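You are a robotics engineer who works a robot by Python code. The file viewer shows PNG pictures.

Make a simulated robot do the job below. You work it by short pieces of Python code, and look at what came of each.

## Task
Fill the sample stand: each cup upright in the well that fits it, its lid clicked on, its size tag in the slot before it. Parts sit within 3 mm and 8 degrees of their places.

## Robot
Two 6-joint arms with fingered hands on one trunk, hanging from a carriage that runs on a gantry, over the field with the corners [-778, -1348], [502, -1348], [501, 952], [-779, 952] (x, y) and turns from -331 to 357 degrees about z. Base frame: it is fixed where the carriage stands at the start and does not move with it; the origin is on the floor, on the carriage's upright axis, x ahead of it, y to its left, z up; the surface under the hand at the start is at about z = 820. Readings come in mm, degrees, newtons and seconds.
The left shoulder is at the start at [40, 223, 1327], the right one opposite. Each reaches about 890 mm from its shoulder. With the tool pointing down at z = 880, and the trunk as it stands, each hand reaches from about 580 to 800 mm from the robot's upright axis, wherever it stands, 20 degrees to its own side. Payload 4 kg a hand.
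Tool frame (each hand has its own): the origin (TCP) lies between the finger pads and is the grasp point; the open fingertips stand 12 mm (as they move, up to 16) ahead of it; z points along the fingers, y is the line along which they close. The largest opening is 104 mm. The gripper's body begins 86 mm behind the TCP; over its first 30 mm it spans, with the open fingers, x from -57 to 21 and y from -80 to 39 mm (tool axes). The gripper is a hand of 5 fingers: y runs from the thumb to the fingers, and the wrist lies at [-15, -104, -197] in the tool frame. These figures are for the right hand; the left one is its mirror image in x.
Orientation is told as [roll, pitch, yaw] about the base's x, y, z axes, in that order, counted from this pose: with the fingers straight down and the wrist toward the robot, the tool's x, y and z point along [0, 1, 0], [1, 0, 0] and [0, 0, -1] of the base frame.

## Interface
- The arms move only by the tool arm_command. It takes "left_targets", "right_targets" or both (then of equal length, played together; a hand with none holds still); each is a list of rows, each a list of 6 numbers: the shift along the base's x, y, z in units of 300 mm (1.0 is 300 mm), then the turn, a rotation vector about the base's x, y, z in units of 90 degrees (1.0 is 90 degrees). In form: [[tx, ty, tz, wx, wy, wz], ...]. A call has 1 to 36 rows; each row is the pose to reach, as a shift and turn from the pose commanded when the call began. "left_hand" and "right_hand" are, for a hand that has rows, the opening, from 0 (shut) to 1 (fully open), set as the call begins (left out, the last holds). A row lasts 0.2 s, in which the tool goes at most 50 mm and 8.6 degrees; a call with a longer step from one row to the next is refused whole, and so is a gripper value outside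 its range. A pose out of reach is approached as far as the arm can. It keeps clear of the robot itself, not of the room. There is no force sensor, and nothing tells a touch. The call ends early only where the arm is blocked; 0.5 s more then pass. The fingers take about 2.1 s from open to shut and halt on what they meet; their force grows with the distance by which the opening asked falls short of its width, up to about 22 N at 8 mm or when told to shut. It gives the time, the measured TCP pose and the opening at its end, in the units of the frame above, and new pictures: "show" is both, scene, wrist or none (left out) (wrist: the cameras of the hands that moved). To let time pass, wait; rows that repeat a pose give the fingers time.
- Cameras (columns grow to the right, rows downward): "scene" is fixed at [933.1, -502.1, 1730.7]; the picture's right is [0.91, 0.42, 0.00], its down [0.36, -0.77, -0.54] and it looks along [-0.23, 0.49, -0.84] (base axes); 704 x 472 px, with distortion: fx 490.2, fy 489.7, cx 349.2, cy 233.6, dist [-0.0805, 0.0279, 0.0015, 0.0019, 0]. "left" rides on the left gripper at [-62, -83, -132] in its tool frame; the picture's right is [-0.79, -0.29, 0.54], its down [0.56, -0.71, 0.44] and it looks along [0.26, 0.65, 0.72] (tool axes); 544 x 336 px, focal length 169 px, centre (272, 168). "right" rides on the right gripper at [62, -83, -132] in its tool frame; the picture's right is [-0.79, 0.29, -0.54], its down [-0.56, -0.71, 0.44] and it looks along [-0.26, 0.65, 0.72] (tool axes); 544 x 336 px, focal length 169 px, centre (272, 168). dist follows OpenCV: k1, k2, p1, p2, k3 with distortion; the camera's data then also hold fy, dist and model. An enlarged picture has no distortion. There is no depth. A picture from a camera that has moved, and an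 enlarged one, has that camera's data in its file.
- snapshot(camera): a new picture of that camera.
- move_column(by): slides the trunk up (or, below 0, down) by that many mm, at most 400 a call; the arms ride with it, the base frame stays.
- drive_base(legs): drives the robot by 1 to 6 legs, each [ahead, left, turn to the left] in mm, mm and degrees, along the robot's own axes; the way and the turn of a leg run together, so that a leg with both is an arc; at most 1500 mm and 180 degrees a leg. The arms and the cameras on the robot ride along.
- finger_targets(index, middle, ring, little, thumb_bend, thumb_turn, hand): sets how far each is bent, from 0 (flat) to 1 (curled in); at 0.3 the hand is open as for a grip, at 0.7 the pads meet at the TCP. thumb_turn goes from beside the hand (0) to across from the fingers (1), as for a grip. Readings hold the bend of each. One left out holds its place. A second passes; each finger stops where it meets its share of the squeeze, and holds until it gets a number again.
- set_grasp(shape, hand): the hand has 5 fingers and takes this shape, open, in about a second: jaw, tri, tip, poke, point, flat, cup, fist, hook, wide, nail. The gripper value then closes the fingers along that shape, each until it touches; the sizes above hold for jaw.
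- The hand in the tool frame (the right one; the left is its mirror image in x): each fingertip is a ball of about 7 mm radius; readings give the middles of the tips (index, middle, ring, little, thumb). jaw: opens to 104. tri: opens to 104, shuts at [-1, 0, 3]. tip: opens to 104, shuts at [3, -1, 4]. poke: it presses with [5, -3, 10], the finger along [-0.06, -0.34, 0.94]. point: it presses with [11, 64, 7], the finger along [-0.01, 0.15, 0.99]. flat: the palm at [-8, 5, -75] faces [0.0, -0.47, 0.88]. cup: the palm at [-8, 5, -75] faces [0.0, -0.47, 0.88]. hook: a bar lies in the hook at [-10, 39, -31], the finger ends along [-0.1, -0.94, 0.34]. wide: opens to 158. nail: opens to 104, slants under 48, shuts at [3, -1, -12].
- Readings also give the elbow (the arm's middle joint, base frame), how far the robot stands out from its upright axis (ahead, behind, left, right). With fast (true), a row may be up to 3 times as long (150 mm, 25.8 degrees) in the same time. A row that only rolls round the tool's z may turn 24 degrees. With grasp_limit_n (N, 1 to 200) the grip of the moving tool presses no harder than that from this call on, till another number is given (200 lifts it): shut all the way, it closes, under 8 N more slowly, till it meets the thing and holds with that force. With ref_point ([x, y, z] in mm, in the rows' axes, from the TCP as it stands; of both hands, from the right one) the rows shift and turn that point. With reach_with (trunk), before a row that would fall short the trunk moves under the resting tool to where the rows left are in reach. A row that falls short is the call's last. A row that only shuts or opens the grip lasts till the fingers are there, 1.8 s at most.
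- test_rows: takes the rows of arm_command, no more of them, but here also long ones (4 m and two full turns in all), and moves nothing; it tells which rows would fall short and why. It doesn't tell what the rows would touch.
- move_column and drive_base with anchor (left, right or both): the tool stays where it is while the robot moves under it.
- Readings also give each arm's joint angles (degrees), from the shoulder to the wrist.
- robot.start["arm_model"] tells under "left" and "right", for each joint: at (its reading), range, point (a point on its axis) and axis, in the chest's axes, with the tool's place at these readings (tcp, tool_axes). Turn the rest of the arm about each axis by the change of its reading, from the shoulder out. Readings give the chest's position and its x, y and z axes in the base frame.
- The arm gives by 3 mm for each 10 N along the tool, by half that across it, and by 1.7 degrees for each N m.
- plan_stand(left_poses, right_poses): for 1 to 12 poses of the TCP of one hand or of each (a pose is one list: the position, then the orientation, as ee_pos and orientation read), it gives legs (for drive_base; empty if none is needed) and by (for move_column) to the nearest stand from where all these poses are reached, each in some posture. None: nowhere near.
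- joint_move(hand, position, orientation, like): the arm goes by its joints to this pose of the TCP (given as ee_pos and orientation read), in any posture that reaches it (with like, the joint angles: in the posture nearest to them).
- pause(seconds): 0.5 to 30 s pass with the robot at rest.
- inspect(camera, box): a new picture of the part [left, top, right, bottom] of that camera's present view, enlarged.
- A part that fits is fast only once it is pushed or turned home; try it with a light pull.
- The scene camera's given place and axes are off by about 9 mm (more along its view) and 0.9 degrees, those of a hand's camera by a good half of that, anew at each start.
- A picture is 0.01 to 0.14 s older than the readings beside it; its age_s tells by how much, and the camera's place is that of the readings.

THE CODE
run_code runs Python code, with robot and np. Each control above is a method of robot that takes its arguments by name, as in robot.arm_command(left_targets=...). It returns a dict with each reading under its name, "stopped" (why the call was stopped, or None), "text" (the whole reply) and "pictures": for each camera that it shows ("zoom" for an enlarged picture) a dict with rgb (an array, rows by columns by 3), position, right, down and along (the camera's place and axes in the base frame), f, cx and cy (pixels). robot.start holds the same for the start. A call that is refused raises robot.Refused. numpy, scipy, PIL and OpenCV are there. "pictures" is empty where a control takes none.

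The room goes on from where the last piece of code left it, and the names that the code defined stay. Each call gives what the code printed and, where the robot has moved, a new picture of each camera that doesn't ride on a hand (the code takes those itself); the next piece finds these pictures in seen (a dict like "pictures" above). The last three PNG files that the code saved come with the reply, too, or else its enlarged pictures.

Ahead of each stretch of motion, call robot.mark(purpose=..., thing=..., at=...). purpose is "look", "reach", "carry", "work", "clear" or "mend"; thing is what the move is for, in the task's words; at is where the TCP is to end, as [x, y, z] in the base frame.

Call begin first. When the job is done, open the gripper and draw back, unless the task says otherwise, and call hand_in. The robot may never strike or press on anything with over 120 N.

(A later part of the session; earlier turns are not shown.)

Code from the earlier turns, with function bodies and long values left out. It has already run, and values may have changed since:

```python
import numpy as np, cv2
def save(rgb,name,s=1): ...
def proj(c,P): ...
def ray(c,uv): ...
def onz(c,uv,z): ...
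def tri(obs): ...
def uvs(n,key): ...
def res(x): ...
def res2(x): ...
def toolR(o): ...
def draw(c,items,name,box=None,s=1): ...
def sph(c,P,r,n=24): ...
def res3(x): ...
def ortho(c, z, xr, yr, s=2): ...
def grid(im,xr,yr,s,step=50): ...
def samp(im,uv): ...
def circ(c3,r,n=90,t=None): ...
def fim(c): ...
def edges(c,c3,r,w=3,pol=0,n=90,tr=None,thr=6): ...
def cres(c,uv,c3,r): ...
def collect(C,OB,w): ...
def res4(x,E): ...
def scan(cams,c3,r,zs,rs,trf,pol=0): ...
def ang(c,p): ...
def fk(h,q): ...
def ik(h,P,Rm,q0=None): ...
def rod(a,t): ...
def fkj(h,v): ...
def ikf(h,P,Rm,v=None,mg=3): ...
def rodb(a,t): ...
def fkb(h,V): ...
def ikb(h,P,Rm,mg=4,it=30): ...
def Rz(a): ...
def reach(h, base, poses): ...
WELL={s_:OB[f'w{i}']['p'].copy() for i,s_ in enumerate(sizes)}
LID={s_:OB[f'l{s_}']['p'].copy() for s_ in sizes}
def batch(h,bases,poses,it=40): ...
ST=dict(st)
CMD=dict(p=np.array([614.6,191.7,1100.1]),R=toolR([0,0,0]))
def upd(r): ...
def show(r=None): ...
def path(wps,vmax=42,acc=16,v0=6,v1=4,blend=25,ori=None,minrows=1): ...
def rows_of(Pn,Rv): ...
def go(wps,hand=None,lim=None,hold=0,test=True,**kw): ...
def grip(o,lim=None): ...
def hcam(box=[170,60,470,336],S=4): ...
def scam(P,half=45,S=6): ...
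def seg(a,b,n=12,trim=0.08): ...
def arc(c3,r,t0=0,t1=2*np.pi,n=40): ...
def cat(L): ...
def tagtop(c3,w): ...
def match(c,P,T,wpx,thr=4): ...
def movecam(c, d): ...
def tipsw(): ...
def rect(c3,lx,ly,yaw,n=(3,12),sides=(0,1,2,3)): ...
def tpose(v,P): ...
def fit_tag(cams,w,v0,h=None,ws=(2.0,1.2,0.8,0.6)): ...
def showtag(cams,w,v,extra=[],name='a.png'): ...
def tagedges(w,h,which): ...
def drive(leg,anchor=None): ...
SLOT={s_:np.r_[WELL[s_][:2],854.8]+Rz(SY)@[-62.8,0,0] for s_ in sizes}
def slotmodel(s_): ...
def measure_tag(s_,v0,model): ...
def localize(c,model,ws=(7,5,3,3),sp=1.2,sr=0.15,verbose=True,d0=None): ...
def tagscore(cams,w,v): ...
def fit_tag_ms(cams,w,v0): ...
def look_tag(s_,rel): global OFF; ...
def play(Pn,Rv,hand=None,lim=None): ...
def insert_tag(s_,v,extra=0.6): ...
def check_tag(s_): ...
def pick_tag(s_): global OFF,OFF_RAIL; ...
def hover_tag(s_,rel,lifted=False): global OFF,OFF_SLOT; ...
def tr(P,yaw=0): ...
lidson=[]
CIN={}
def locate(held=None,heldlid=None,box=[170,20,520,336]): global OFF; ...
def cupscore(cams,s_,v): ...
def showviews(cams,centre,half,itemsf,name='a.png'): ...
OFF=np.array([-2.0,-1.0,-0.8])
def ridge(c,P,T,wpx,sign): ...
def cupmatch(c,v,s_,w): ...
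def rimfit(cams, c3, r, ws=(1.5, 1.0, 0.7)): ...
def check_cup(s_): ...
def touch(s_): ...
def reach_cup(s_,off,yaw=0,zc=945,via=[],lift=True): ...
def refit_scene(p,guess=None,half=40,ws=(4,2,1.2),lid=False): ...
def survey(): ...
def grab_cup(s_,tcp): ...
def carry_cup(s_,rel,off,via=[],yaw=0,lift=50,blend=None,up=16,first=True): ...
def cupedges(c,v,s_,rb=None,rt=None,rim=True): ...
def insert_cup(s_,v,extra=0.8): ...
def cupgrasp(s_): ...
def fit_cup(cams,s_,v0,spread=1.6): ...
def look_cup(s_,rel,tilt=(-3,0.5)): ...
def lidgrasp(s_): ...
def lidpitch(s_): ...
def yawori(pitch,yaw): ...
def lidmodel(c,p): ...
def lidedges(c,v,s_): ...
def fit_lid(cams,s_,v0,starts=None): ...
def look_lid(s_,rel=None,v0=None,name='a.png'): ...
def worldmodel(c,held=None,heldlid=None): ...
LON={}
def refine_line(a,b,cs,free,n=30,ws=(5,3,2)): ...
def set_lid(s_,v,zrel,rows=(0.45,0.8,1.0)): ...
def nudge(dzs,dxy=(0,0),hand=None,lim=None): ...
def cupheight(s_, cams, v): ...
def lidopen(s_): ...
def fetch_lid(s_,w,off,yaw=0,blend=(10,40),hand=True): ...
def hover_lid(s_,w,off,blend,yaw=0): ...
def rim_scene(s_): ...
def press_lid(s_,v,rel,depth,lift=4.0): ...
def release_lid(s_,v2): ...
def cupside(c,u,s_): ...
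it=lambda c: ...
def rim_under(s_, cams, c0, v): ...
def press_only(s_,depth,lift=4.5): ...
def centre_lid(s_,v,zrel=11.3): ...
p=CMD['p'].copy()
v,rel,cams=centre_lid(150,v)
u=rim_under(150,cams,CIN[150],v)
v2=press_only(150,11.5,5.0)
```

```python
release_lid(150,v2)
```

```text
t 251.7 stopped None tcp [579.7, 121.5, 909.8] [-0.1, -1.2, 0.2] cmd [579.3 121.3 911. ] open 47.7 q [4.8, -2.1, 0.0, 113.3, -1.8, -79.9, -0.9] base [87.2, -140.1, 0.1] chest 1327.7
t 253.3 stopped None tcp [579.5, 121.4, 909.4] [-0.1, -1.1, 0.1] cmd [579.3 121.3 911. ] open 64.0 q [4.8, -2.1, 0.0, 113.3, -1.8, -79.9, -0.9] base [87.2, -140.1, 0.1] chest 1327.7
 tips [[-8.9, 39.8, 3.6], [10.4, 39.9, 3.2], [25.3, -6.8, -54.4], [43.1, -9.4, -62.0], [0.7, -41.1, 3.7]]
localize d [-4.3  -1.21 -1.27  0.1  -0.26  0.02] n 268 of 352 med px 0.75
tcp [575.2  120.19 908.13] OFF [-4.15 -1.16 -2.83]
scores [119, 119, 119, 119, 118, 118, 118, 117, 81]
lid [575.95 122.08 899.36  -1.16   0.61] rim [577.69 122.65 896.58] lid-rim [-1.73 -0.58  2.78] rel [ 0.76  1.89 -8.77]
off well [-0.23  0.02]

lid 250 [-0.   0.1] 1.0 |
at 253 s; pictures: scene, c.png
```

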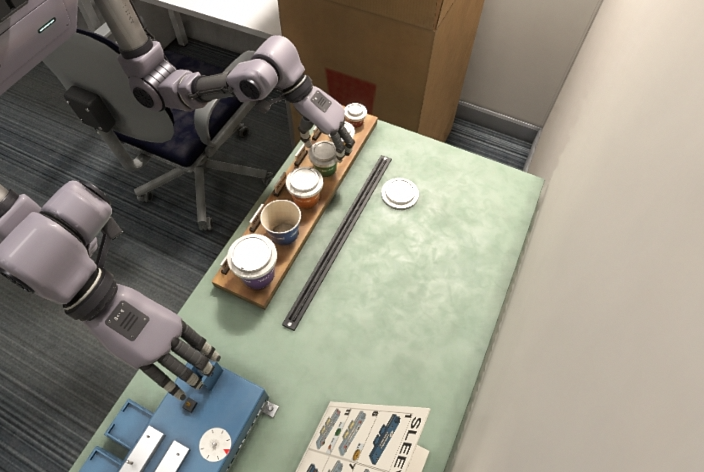

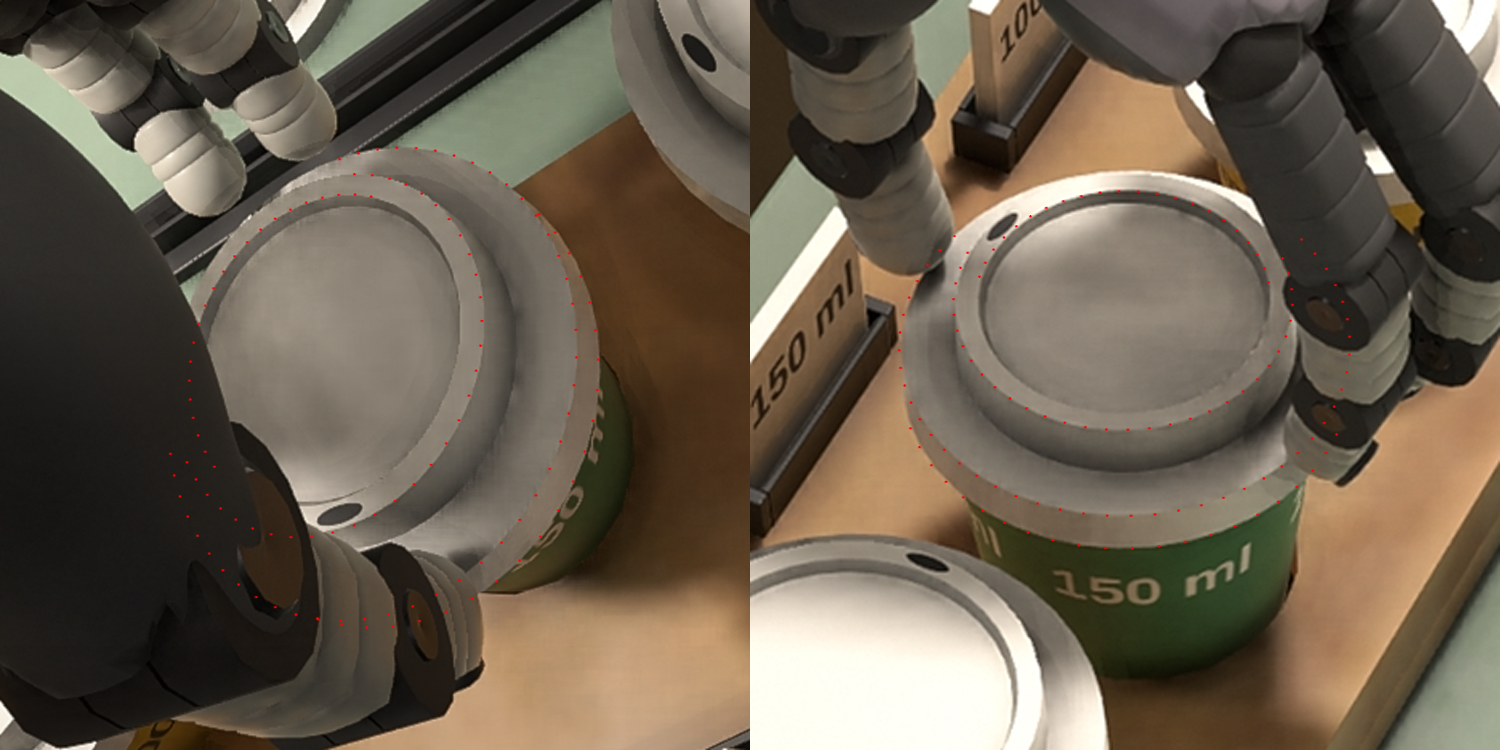

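```python
s_=250; p=CMD['p'].copy(); off=np.array([-2.6,-0.2,-2.0])
robot.mark(purpose='reach',thing='250 ml lid',at=list(lidgrasp(s_)))
g=lidgrasp(s_)-off
go([p+[0,0,34],[g[0],g[1],922],g+[0,0,8]],ori=[0,lidpitch(s_),0],hand=lidopen(s_),blend=[10,36],vmax=40,acc=9)
hc2,tcp=locate(); pp,q_=refit_scene(LID[s_],ws=(1.5,1.0)); print('lid check',(pp-LID[s_])[:2],q_)
assert np.abs(tcp-lidgrasp(s_)-[0,0,8]).max()<4
t_=lidgrasp(s_)-OFF; t_[2]=839.2
go([t_],vmax=6,acc=5,v0=3,v1=2)
grip(0,lim=8)
v,rel,cams=look_lid(250,v0=np.r_[LID[250][:3],0,0]); print('boss',2*(LID[s_][3]-9))
```

```text
t 255.9 stopped None tcp [757.7, 146.8, 846.2] [-0.1, -1.1, 0.1] cmd [757.7 145.9 847.3] open 75.0 q [33.3, 1.6, 0.0, 59.7, 2.0, -54.8, -1.0] base [87.2, -140.1, 0.1] chest 1327.7
localize d [-3.15 -1.08 -1.68  0.   -0.04 -0.07] n 33 of 54 med px 0.18
tcp [754.55 145.72 844.52] OFF [-3.13 -0.22 -2.78]
lid check [-0.02  0.11] 0.7916666666666666
t 256.6 stopped None tcp [758.7, 146.4, 838.3] [-0.1, -1.1, 0.1] cmd [758.2 145.9 839.2] open 75.0 q [33.4, 1.6, 0.0, 58.2, 2.0, -53.4, -1.1] base [87.2, -140.1, 0.1] chest 1327.7
t 257.7 stopped None tcp [758.7, 146.4, 838.4] [-0.1, -1.1, 0.1] cmd [758.2 145.9 839.2] open 61.4 q [33.3, 1.6, 0.0, 58.3, 2.0, -53.4, -1.1] base [87.2, -140.1, 0.1] chest 1327.7
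 tips [[-8.4, 38.5, 4.0], [10.4, 39.4, 4.3], [25.8, -7.4, -57.0], [41.9, -10.2, -63.0], [0.5, -39.1, 2.8]]
Traceback (most recent call last):
  File "code42", line 15, in locate
    hc=hcam(box); hc2,d=localize(hc,worldmodel(hc,held,heldlid)); tcp=np.array(ST['left_ee_pos'])+d[:3]; OFF=tcp-CMD['p']; print('tcp',tcp,'OFF',OFF); return hc2,tcp
                        ~~~~~~~~^^^^^^^^^^^^^^^^^^^^^^^^^^^^^^^^
  File "code27", line 10, in localize
    q,nrm,ok=match(movecam(c,d),P,T,w)
             ~~~~~^^^^^^^^^^^^^^^^^^^^
  File "code18", line 15, in match
    for dt in (-1.5,0,1.5): I=I+samp(fim(c),u[:,None]+o[None,:,None]*nrm[:,None]+dt*t[:,None])/3
                                ~~~~^^^^^^^^^^^^^^^^^^^^^^^^^^^^^^^^^^^^^^^^^^^^^^^^^^^^^^^^^^
  File "code7", line 4, in samp
    uv=uv.astype(np.float32); return cv2.remap(im,uv[...,0],uv[...,1],cv2.INTER_LINEAR,borderValue=(np.nan,)*3)
                                     ~~~~~~~~~^^^^^^^^^^^^^^^^^^^^^^^^^^^^^^^^^^^^^^^^^^^^^^^^^^^^^^^^^^^^^^^^^
cv2.error: OpenCV(4.12.0) /io/opencv/modules/imgproc/src/imgwarp.cpp:1703: error: (-215:Assertion failed) !_map1.empty() in function 'remap'
at 258 s; pictures: scene, 2241_zoom.png, 2242_zoom.png, 2243_zoom.png
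```

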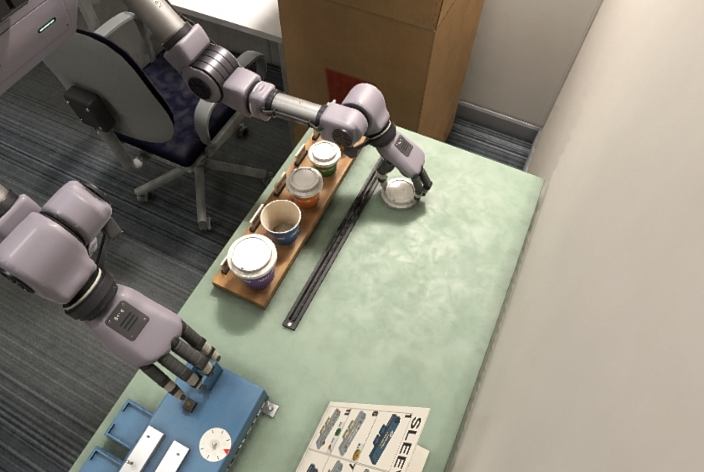

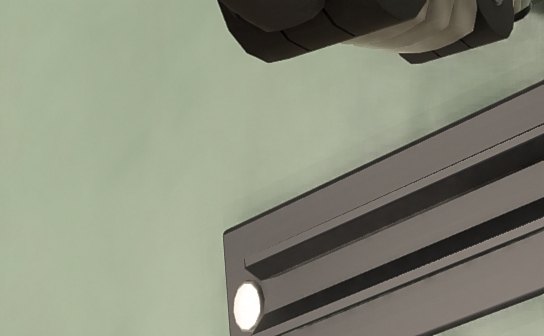

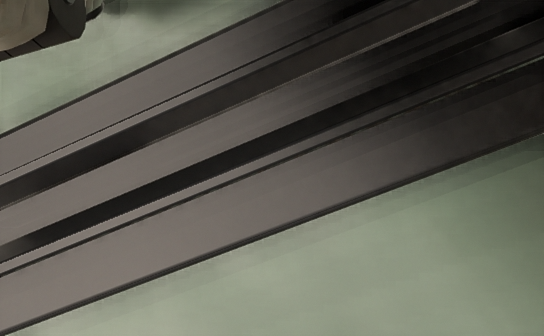

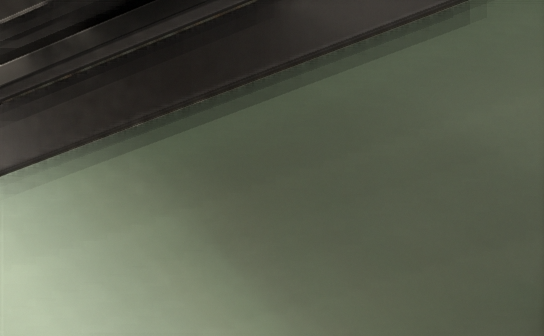

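```python
sc_=scam(LID[250][:3],40); save(np.hstack([sc_['rgb']]),'b.png',2)
robot.mark(purpose='carry',thing='250 ml lid',at=list(CIN[250]+[0,0,14]))
p=CMD['p'].copy()
go([p+[0,0,70],[705,130,955]],blend=[45],vmax=38,acc=8)
print(ST['left_fingertips'])
assert 58<ST['left_opening']<66
drive([0,-200,0])
print(rim_scene(250))
```

```text
t 259.7 stopped None tcp [705.0, 129.6, 953.7] [0.0, -1.3, 0.1] cmd [705. 130. 955.] open 61.3 q [26.7, -0.1, 0.0, 90.7, -0.1, -79.1, 0.0] base [87.2, -140.1, 0.1] chest 1327.7
[[-8.4, 38.5, 4.0], [10.6, 38.4, 4.6], [27.0, -4.9, -65.8], [43.5, -7.5, -69.9], [0.5, -39.1, 2.8]]
t 261.6 stopped None tcp [705.4, -69.5, 954.7] [0.0, -1.3, 0.2] cmd [705.4 -69.5 954.7] open 61.3 q [26.8, -0.1, 0.0, 90.7, -0.1, -79.2, 0.0] base [83.3, -343.2, 0.3] chest 1327.5
rim 250 [577.28 -71.33 908.75] was [577.22 -71.52 908.75] q 0.97 off well [-0.82  0.71]
None
at 262 s; pictures: scene, b.png
```

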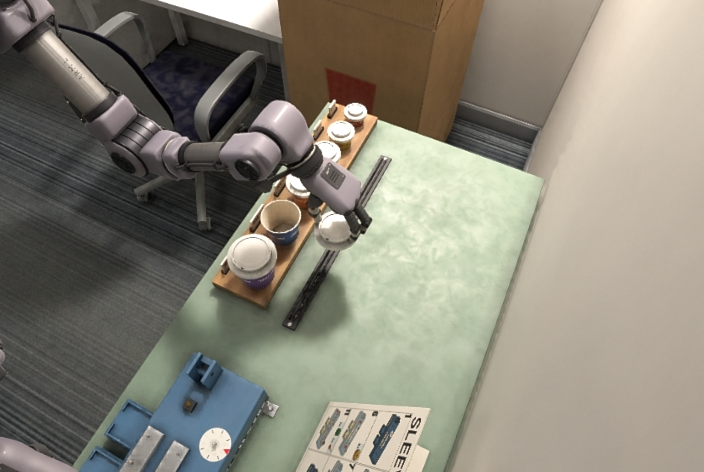

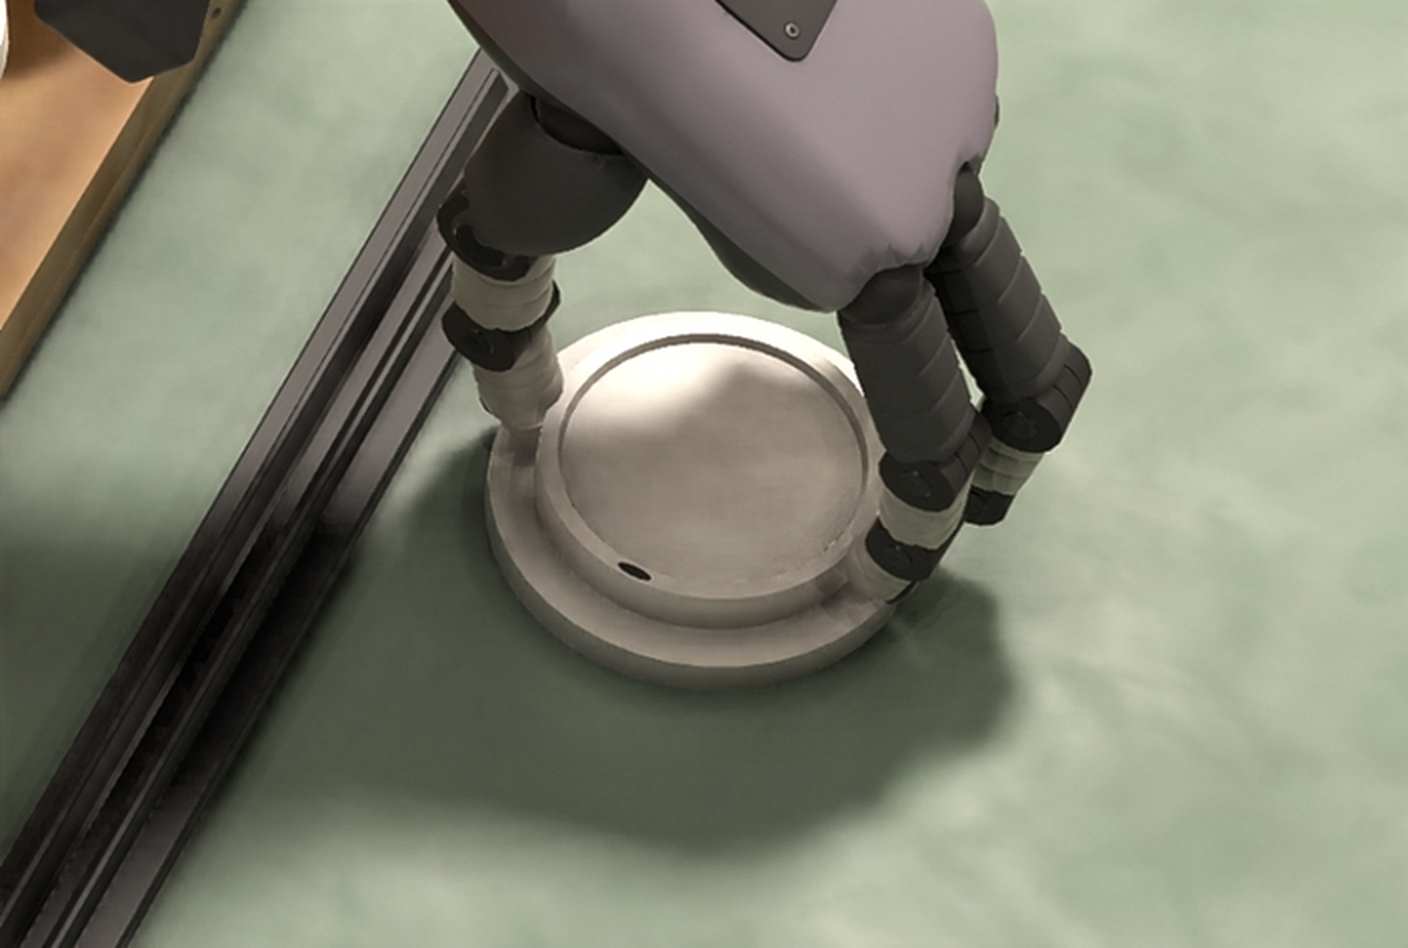

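```python
CIN[250][:2]=[577.9,-72.0]
v,rel,cams=hover_lid(250,[],np.array([-2.8,-0.3,-1.5]),[])
u=rim_under(250,cams,CIN[250],v)
```

```text
t 263.6 stopped None tcp [579.2, -72.2, 932.8] [0.5, -1.4, 0.2] cmd [579.9 -72.4 934.6] open 61.3 q [6.4, -1.2, 0.0, 116.2, -1.4, -84.3, -0.8] base [88.6, -343.3, 0.1] chest 1327.5
localize d [-4.22 -0.35 -4.41 -0.1  -0.53 -0.04] n 203 of 299 med px 0.46
tcp [574.98 -72.55 928.39] OFF [-4.92 -0.15 -6.16]
scores [126, 122, 98, 89, 82, 77, 76, 67, 66]
lid [576.74 -71.68 921.48  -0.78  -0.46] rim [577.9  -72.   908.75] lid-rim [-1.16  0.32 12.73] rel [ 1.76  0.87 -6.91]
rim under lid [577.04 -72.08] score 55 lid-rim [-0.3  0.4]
at 264 s; pictures: scene, a.png, b.png
```

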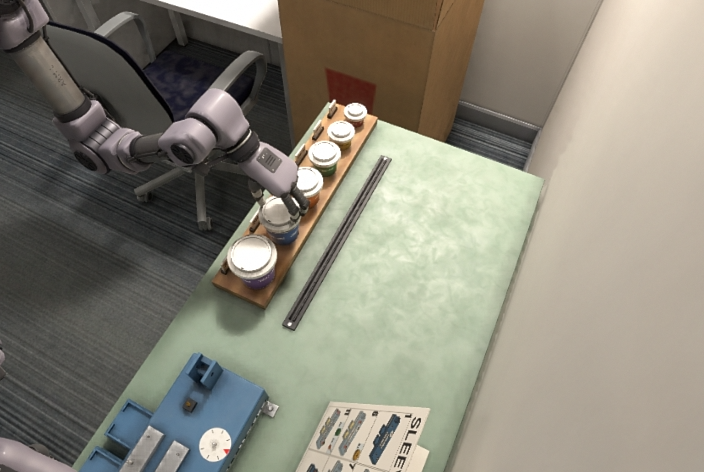

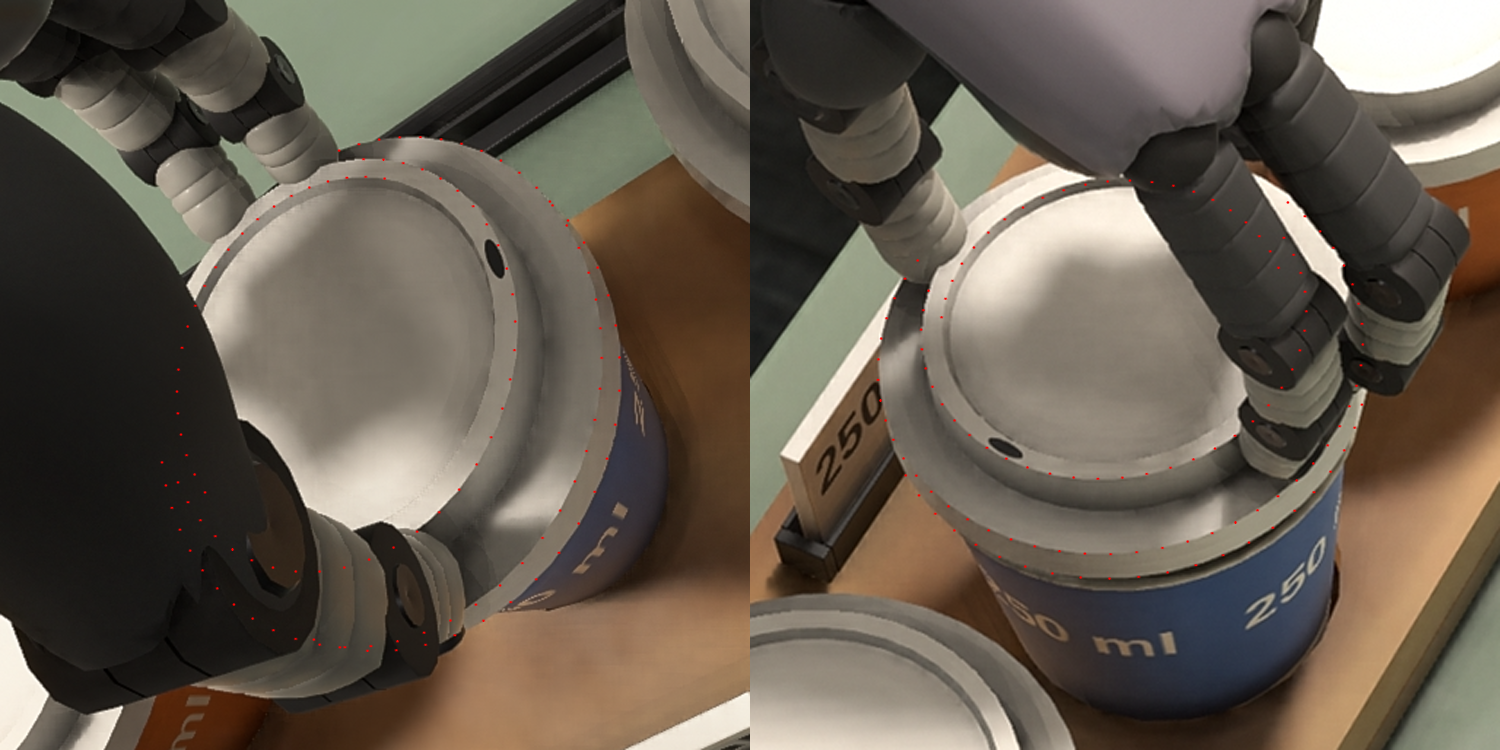

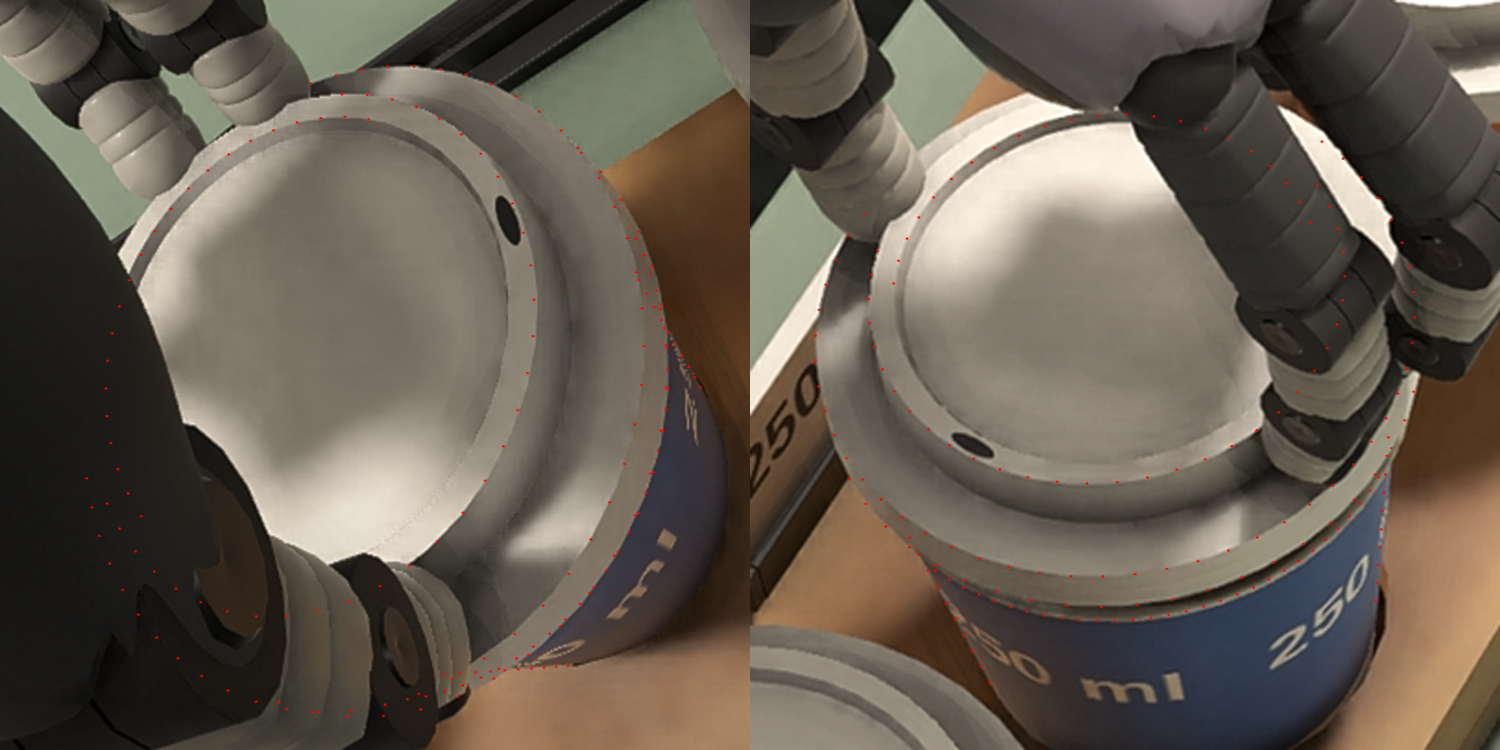

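```python
CIN[250][:2]=[577.2,-71.85]
p=CMD['p'].copy(); rv=np.radians([0,0.6,0])
play(np.array([p+[0.6,-0.1,-1.8],p+[0.6,-0.1,-4.3],p+[0.6,-0.1,-6.9],p+[0.6,-0.1,-9.4]]),np.array([rv]*4))
v2=press_only(250,11.5,5.0)
```

```text
t 264.7 stopped None tcp [580.6, -72.4, 925.0] [0.6, -0.4, 0.2] cmd [580.5 -72.5 925.2] open 61.3 q [6.5, -1.3, 0.0, 114.6, -1.6, -83.7, -0.9] base [88.6, -343.3, 0.1] chest 1327.5
localize d [-4.84 -0.51 -1.79  0.03 -0.58  0.02] n 193 of 285 med px 0.49
tcp [575.76 -72.91 923.21] OFF [-4.74 -0.41 -1.94]
scores [127, 126, 126, 126, 126, 126, 126, 125, 117]
lid [577.5  -71.77 912.84  -0.16   0.65] rim [577.2  -71.85 908.75] lid-rim [0.3  0.08 4.09] rel [  1.75   1.13 -10.37]
t 265.6 stopped None tcp [580.6, -73.1, 921.8] [0.5, -1.1, 0.2] cmd [578.3 -73.2 913. ] open 60.7 q [5.6, -1.3, 0.0, 114.5, -1.6, -82.0, -0.8] base [88.6, -343.3, 0.1] chest 1328.0
deflection [2.3 0.1 8.8] [[-8.7, 37.3, 4.6], [10.4, 36.6, 3.0], [27.0, -4.9, -65.8], [43.5, -7.5, -69.9], [1.0, -39.8, 2.9]]
t 266.9 stopped None tcp [579.9, -72.8, 928.9] [0.7, -0.3, 0.2] cmd [580.9 -72.7 929.5] open 61.1 q [6.7, -1.3, 0.0, 115.0, -1.6, -84.3, -0.9] base [88.6, -343.3, 0.1] chest 1327.3
localize d [-4.58  0.02 -3.25  0.01 -0.52 -0.03] n 192 of 291 med px 0.48
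tcp [575.32 -72.78 925.65] OFF [-5.6  -0.09 -3.81]
scores [133, 131, 130, 130, 130, 130, 130, 129, 129]
lid [577.35 -71.75 915.36  -0.51   0.68] rim [577.2  -71.85 908.75] lid-rim [0.15 0.1  6.61] rel [  2.03   1.03 -10.3 ]
at 267 s; pictures: scene, a.png, b.png
```

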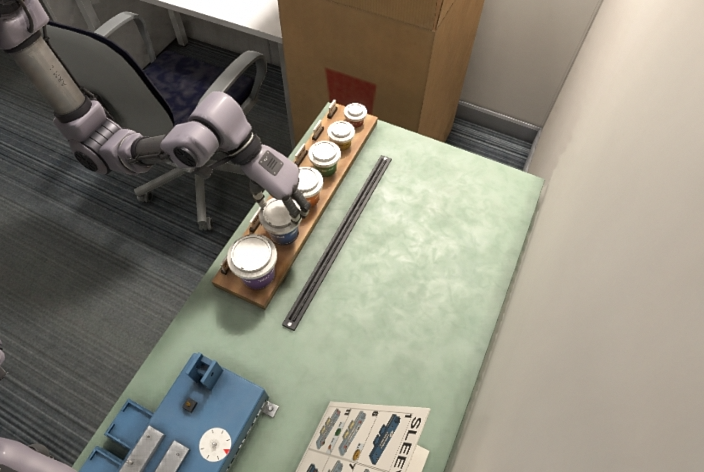

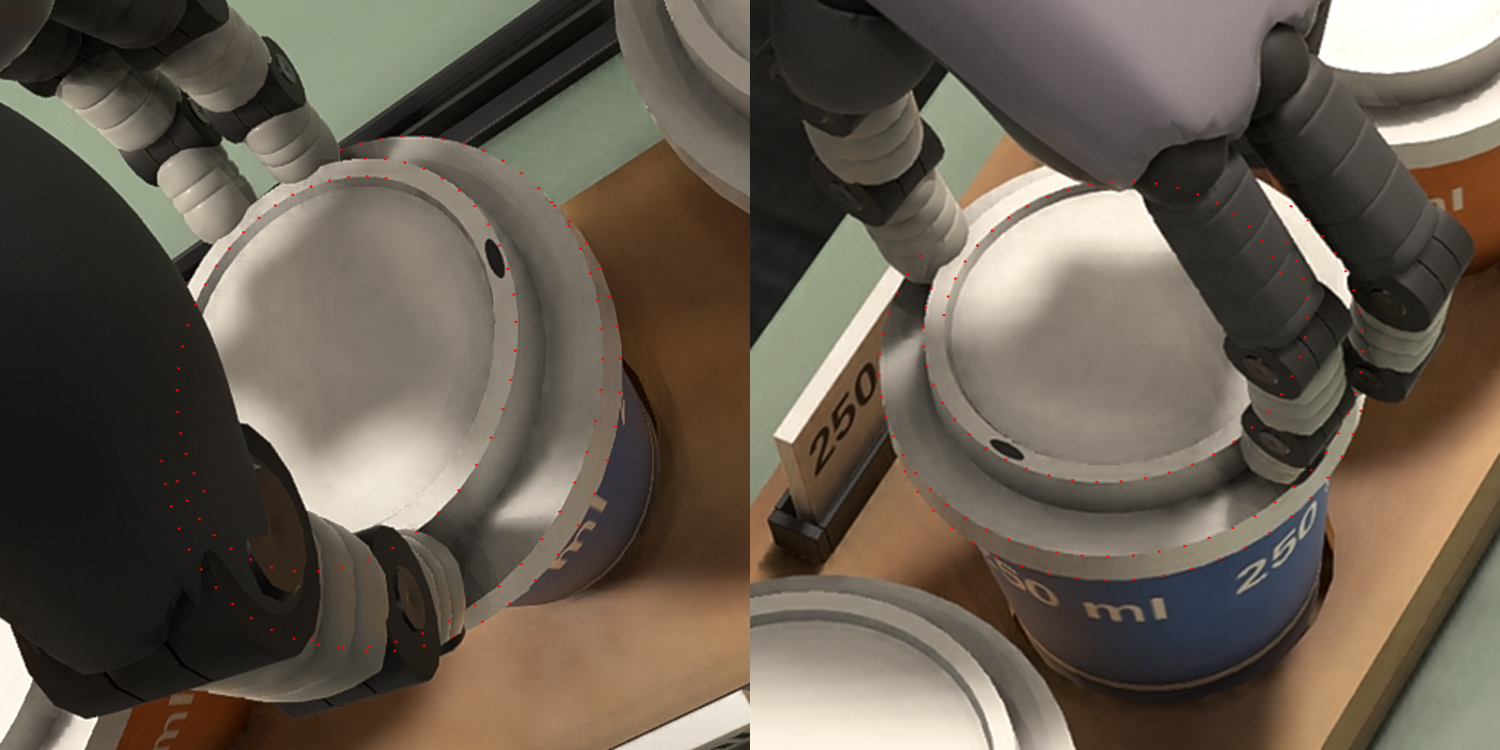

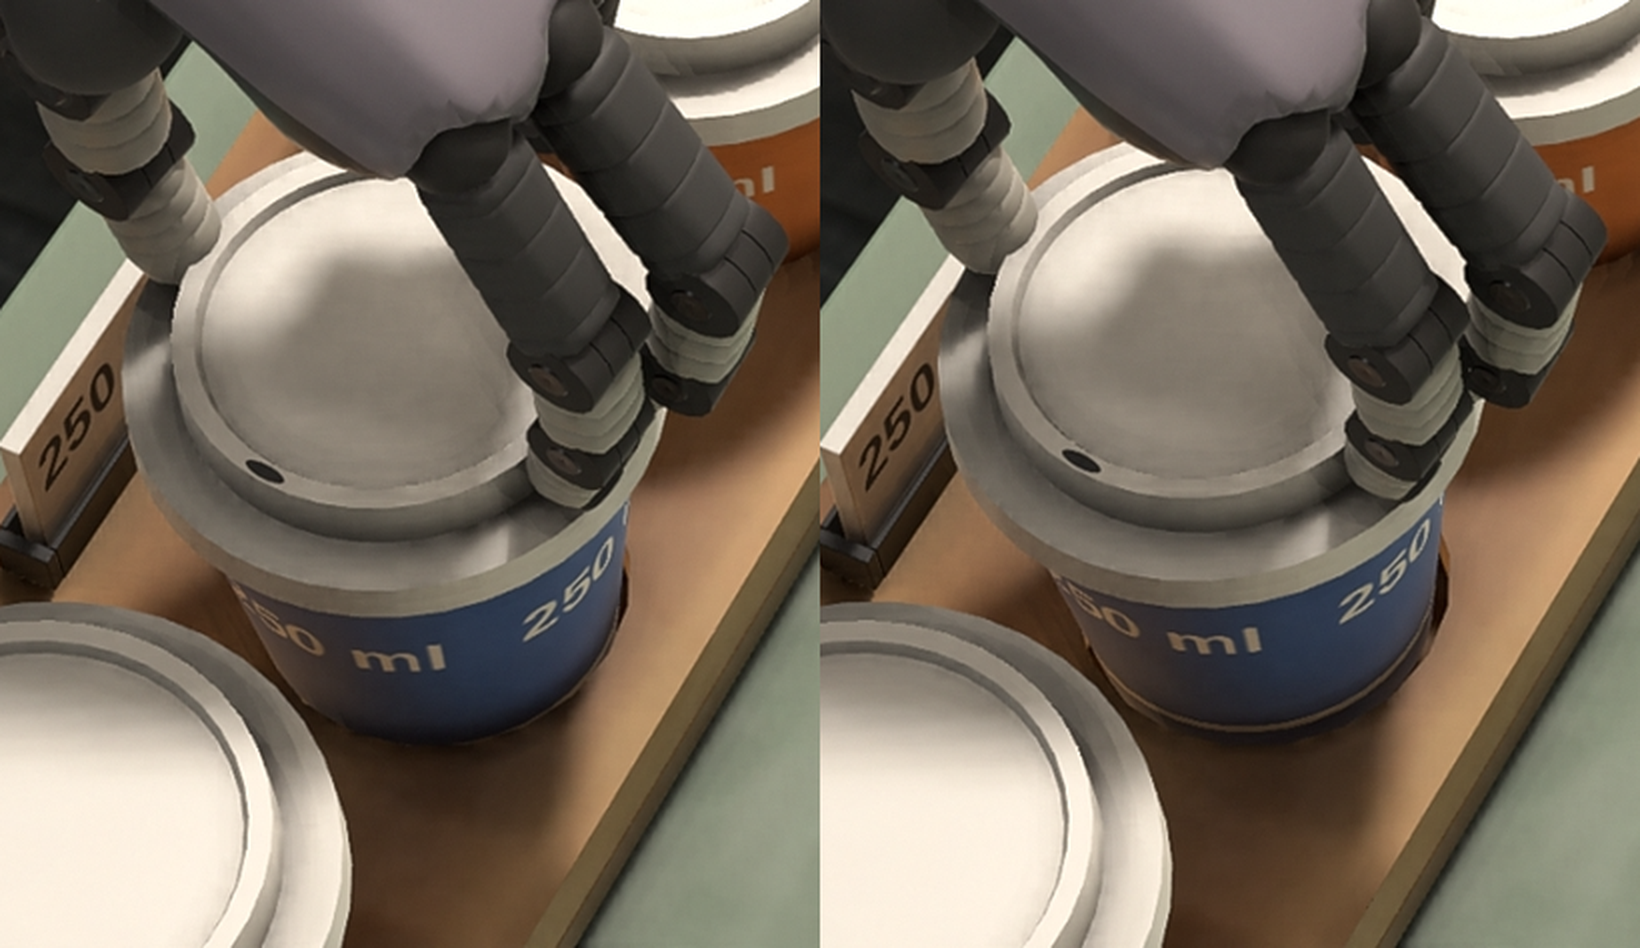

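```python
try:
    release_lid(250,v2)
except Exception as e: print('err',repr(e))
print(lidson, LON, SLOT)
```

```text
t 267.5 stopped None tcp [580.8, -73.2, 923.6] [0.6, -0.3, 0.2] cmd [581.5 -72.9 925.2] open 60.6 q [6.5, -1.4, 0.0, 114.3, -1.7, -83.5, -0.9] base [88.6, -343.3, 0.1] chest 1327.3
t 269.3 stopped None tcp [580.9, -73.2, 923.9] [0.7, -0.3, 0.2] cmd [581.5 -72.9 925.2] open 77.5 q [6.5, -1.4, 0.0, 114.4, -1.7, -83.5, -0.9] base [88.6, -343.3, 0.1] chest 1327.3
 tips [[-10.0, 46.4, 4.0], [9.8, 45.9, 3.6], [26.0, -6.6, -55.9], [42.3, -11.1, -62.6], [0.4, -46.9, 2.5]]
localize d [-4.56 -1.68 -3.52  0.02 -0.53  0.03] n 192 of 286 med px 0.5
tcp [576.34 -74.88 920.38] OFF [-5.17 -1.96 -4.78]
scores [125, 124, 124, 124, 124, 123, 100, 94, 79]
lid [577.33 -71.44 910.71  -0.84   0.06] rim [577.2  -71.85 908.75] lid-rim [0.13 0.41 1.96] rel [ 0.98  3.43 -9.67]
off well [-0.77  0.6 ]


[200, 350, 65, 100, 150, 250] {200: array([577.28,  27.87, 907.42,  39.21]), 350: array([ 579.51, -180.78,  924.82,   46.6 ]), 65: array([574.79, 286.76, 880.64,  27.61]), 100: array([575.1 , 207.73, 887.35,  31.59]), 150: array([575.95, 122.08, 899.36,  35.7 ]), 250: array([577.33, -71.44, 910.71,  42.65])} {65: array([511.92, 285.4 , 856.6 ]), 100: array([512.57, 207.55, 856.6 ]), 150: array([513.39, 121.47, 856.6 ]), 200: array([514.34,  27.88, 856.6 ]), 250: array([515.3 , -72.63, 856.6 ]), 350: array([ 516.32, -180.66,  856.6 ])}
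at 269 s; pictures: scene, c.png
```

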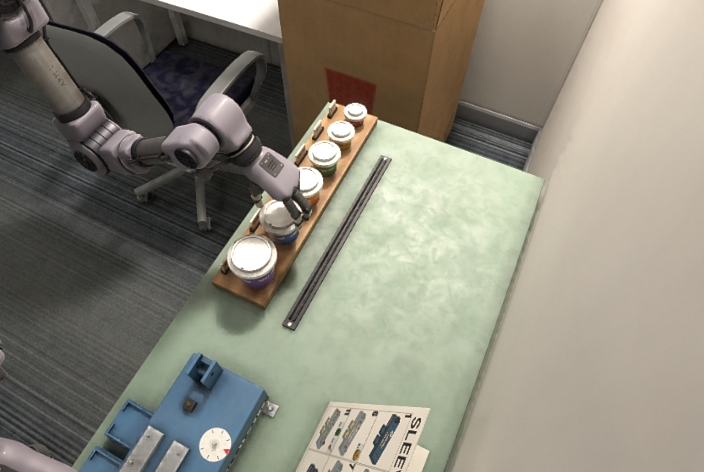

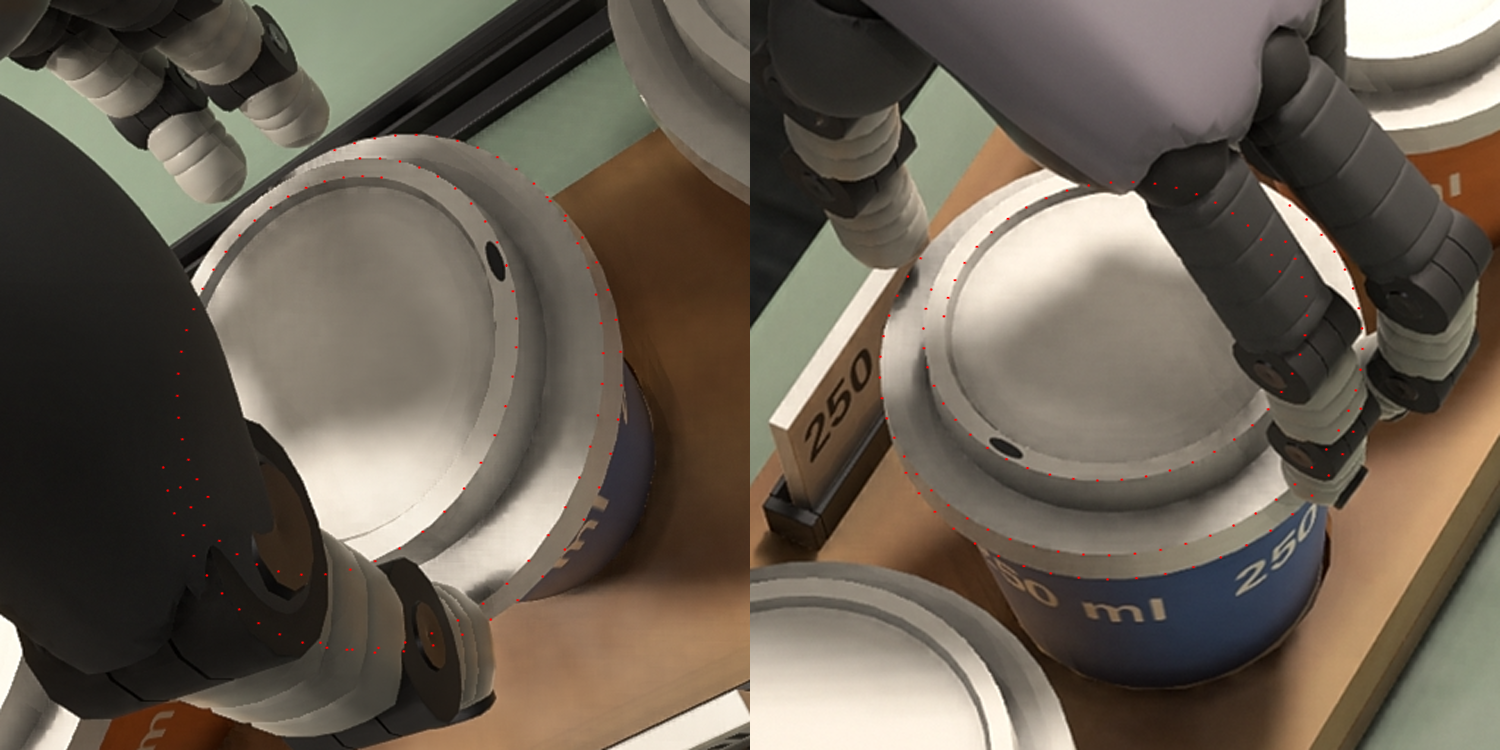

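```python
p=CMD['p'].copy(); E=None
for cand in ([520,-70,1070],[540,-65,1070],[560,-65,1070],[580,-70,1070]):
    Pn,Rv=path([p+[0,0,60],cand],blend=[35],vmax=40,acc=9)
    t=robot.test_rows(left_targets=rows_of(Pn,Rv))['text']; print(cand,t[:200])
    if t.startswith('every'): E=cand; break
robot.mark(purpose='clear',thing='sample stand',at=list(E))
go([p+[0,0,60],E],blend=[35],vmax=40,acc=9,hand=1.0,lim=200)
a=[scam(np.r_[WELL[s][:2],0]+[-22,0,868],62)['rgb'] for s in (65,100,150,200,250,350)]
save(np.vstack([np.hstack(a[0:2]),np.hstack(a[2:4]),np.hstack(a[4:6])]),'a.png',1)
save(robot.snapshot(camera='left')['pictures']['left']['rgb'],'b.png',3)
```

```text
[520, -70, 1070] every row is in reach
left fingertips at the last pose, as now bent (base frame): [[566.0, -79.0, 1066.0], [566.0, -59.0, 1066.0], [512.0, -44.0, 1125.0], [509.0, -28.0, 1132.0], [472.0, -69.0, 1066.0
t 271.5 stopped None tcp [518.3, -69.3, 1067.6] [0.7, -0.7, 0.3] cmd [ 520.  -70. 1070.] open 104.0 q [15.5, -1.5, 0.0, 137.5, -2.1, -115.3, -1.9] base [88.6, -343.3, 0.1] chest 1327.3
at 272 s; pictures: scene, a.png, b.png
```

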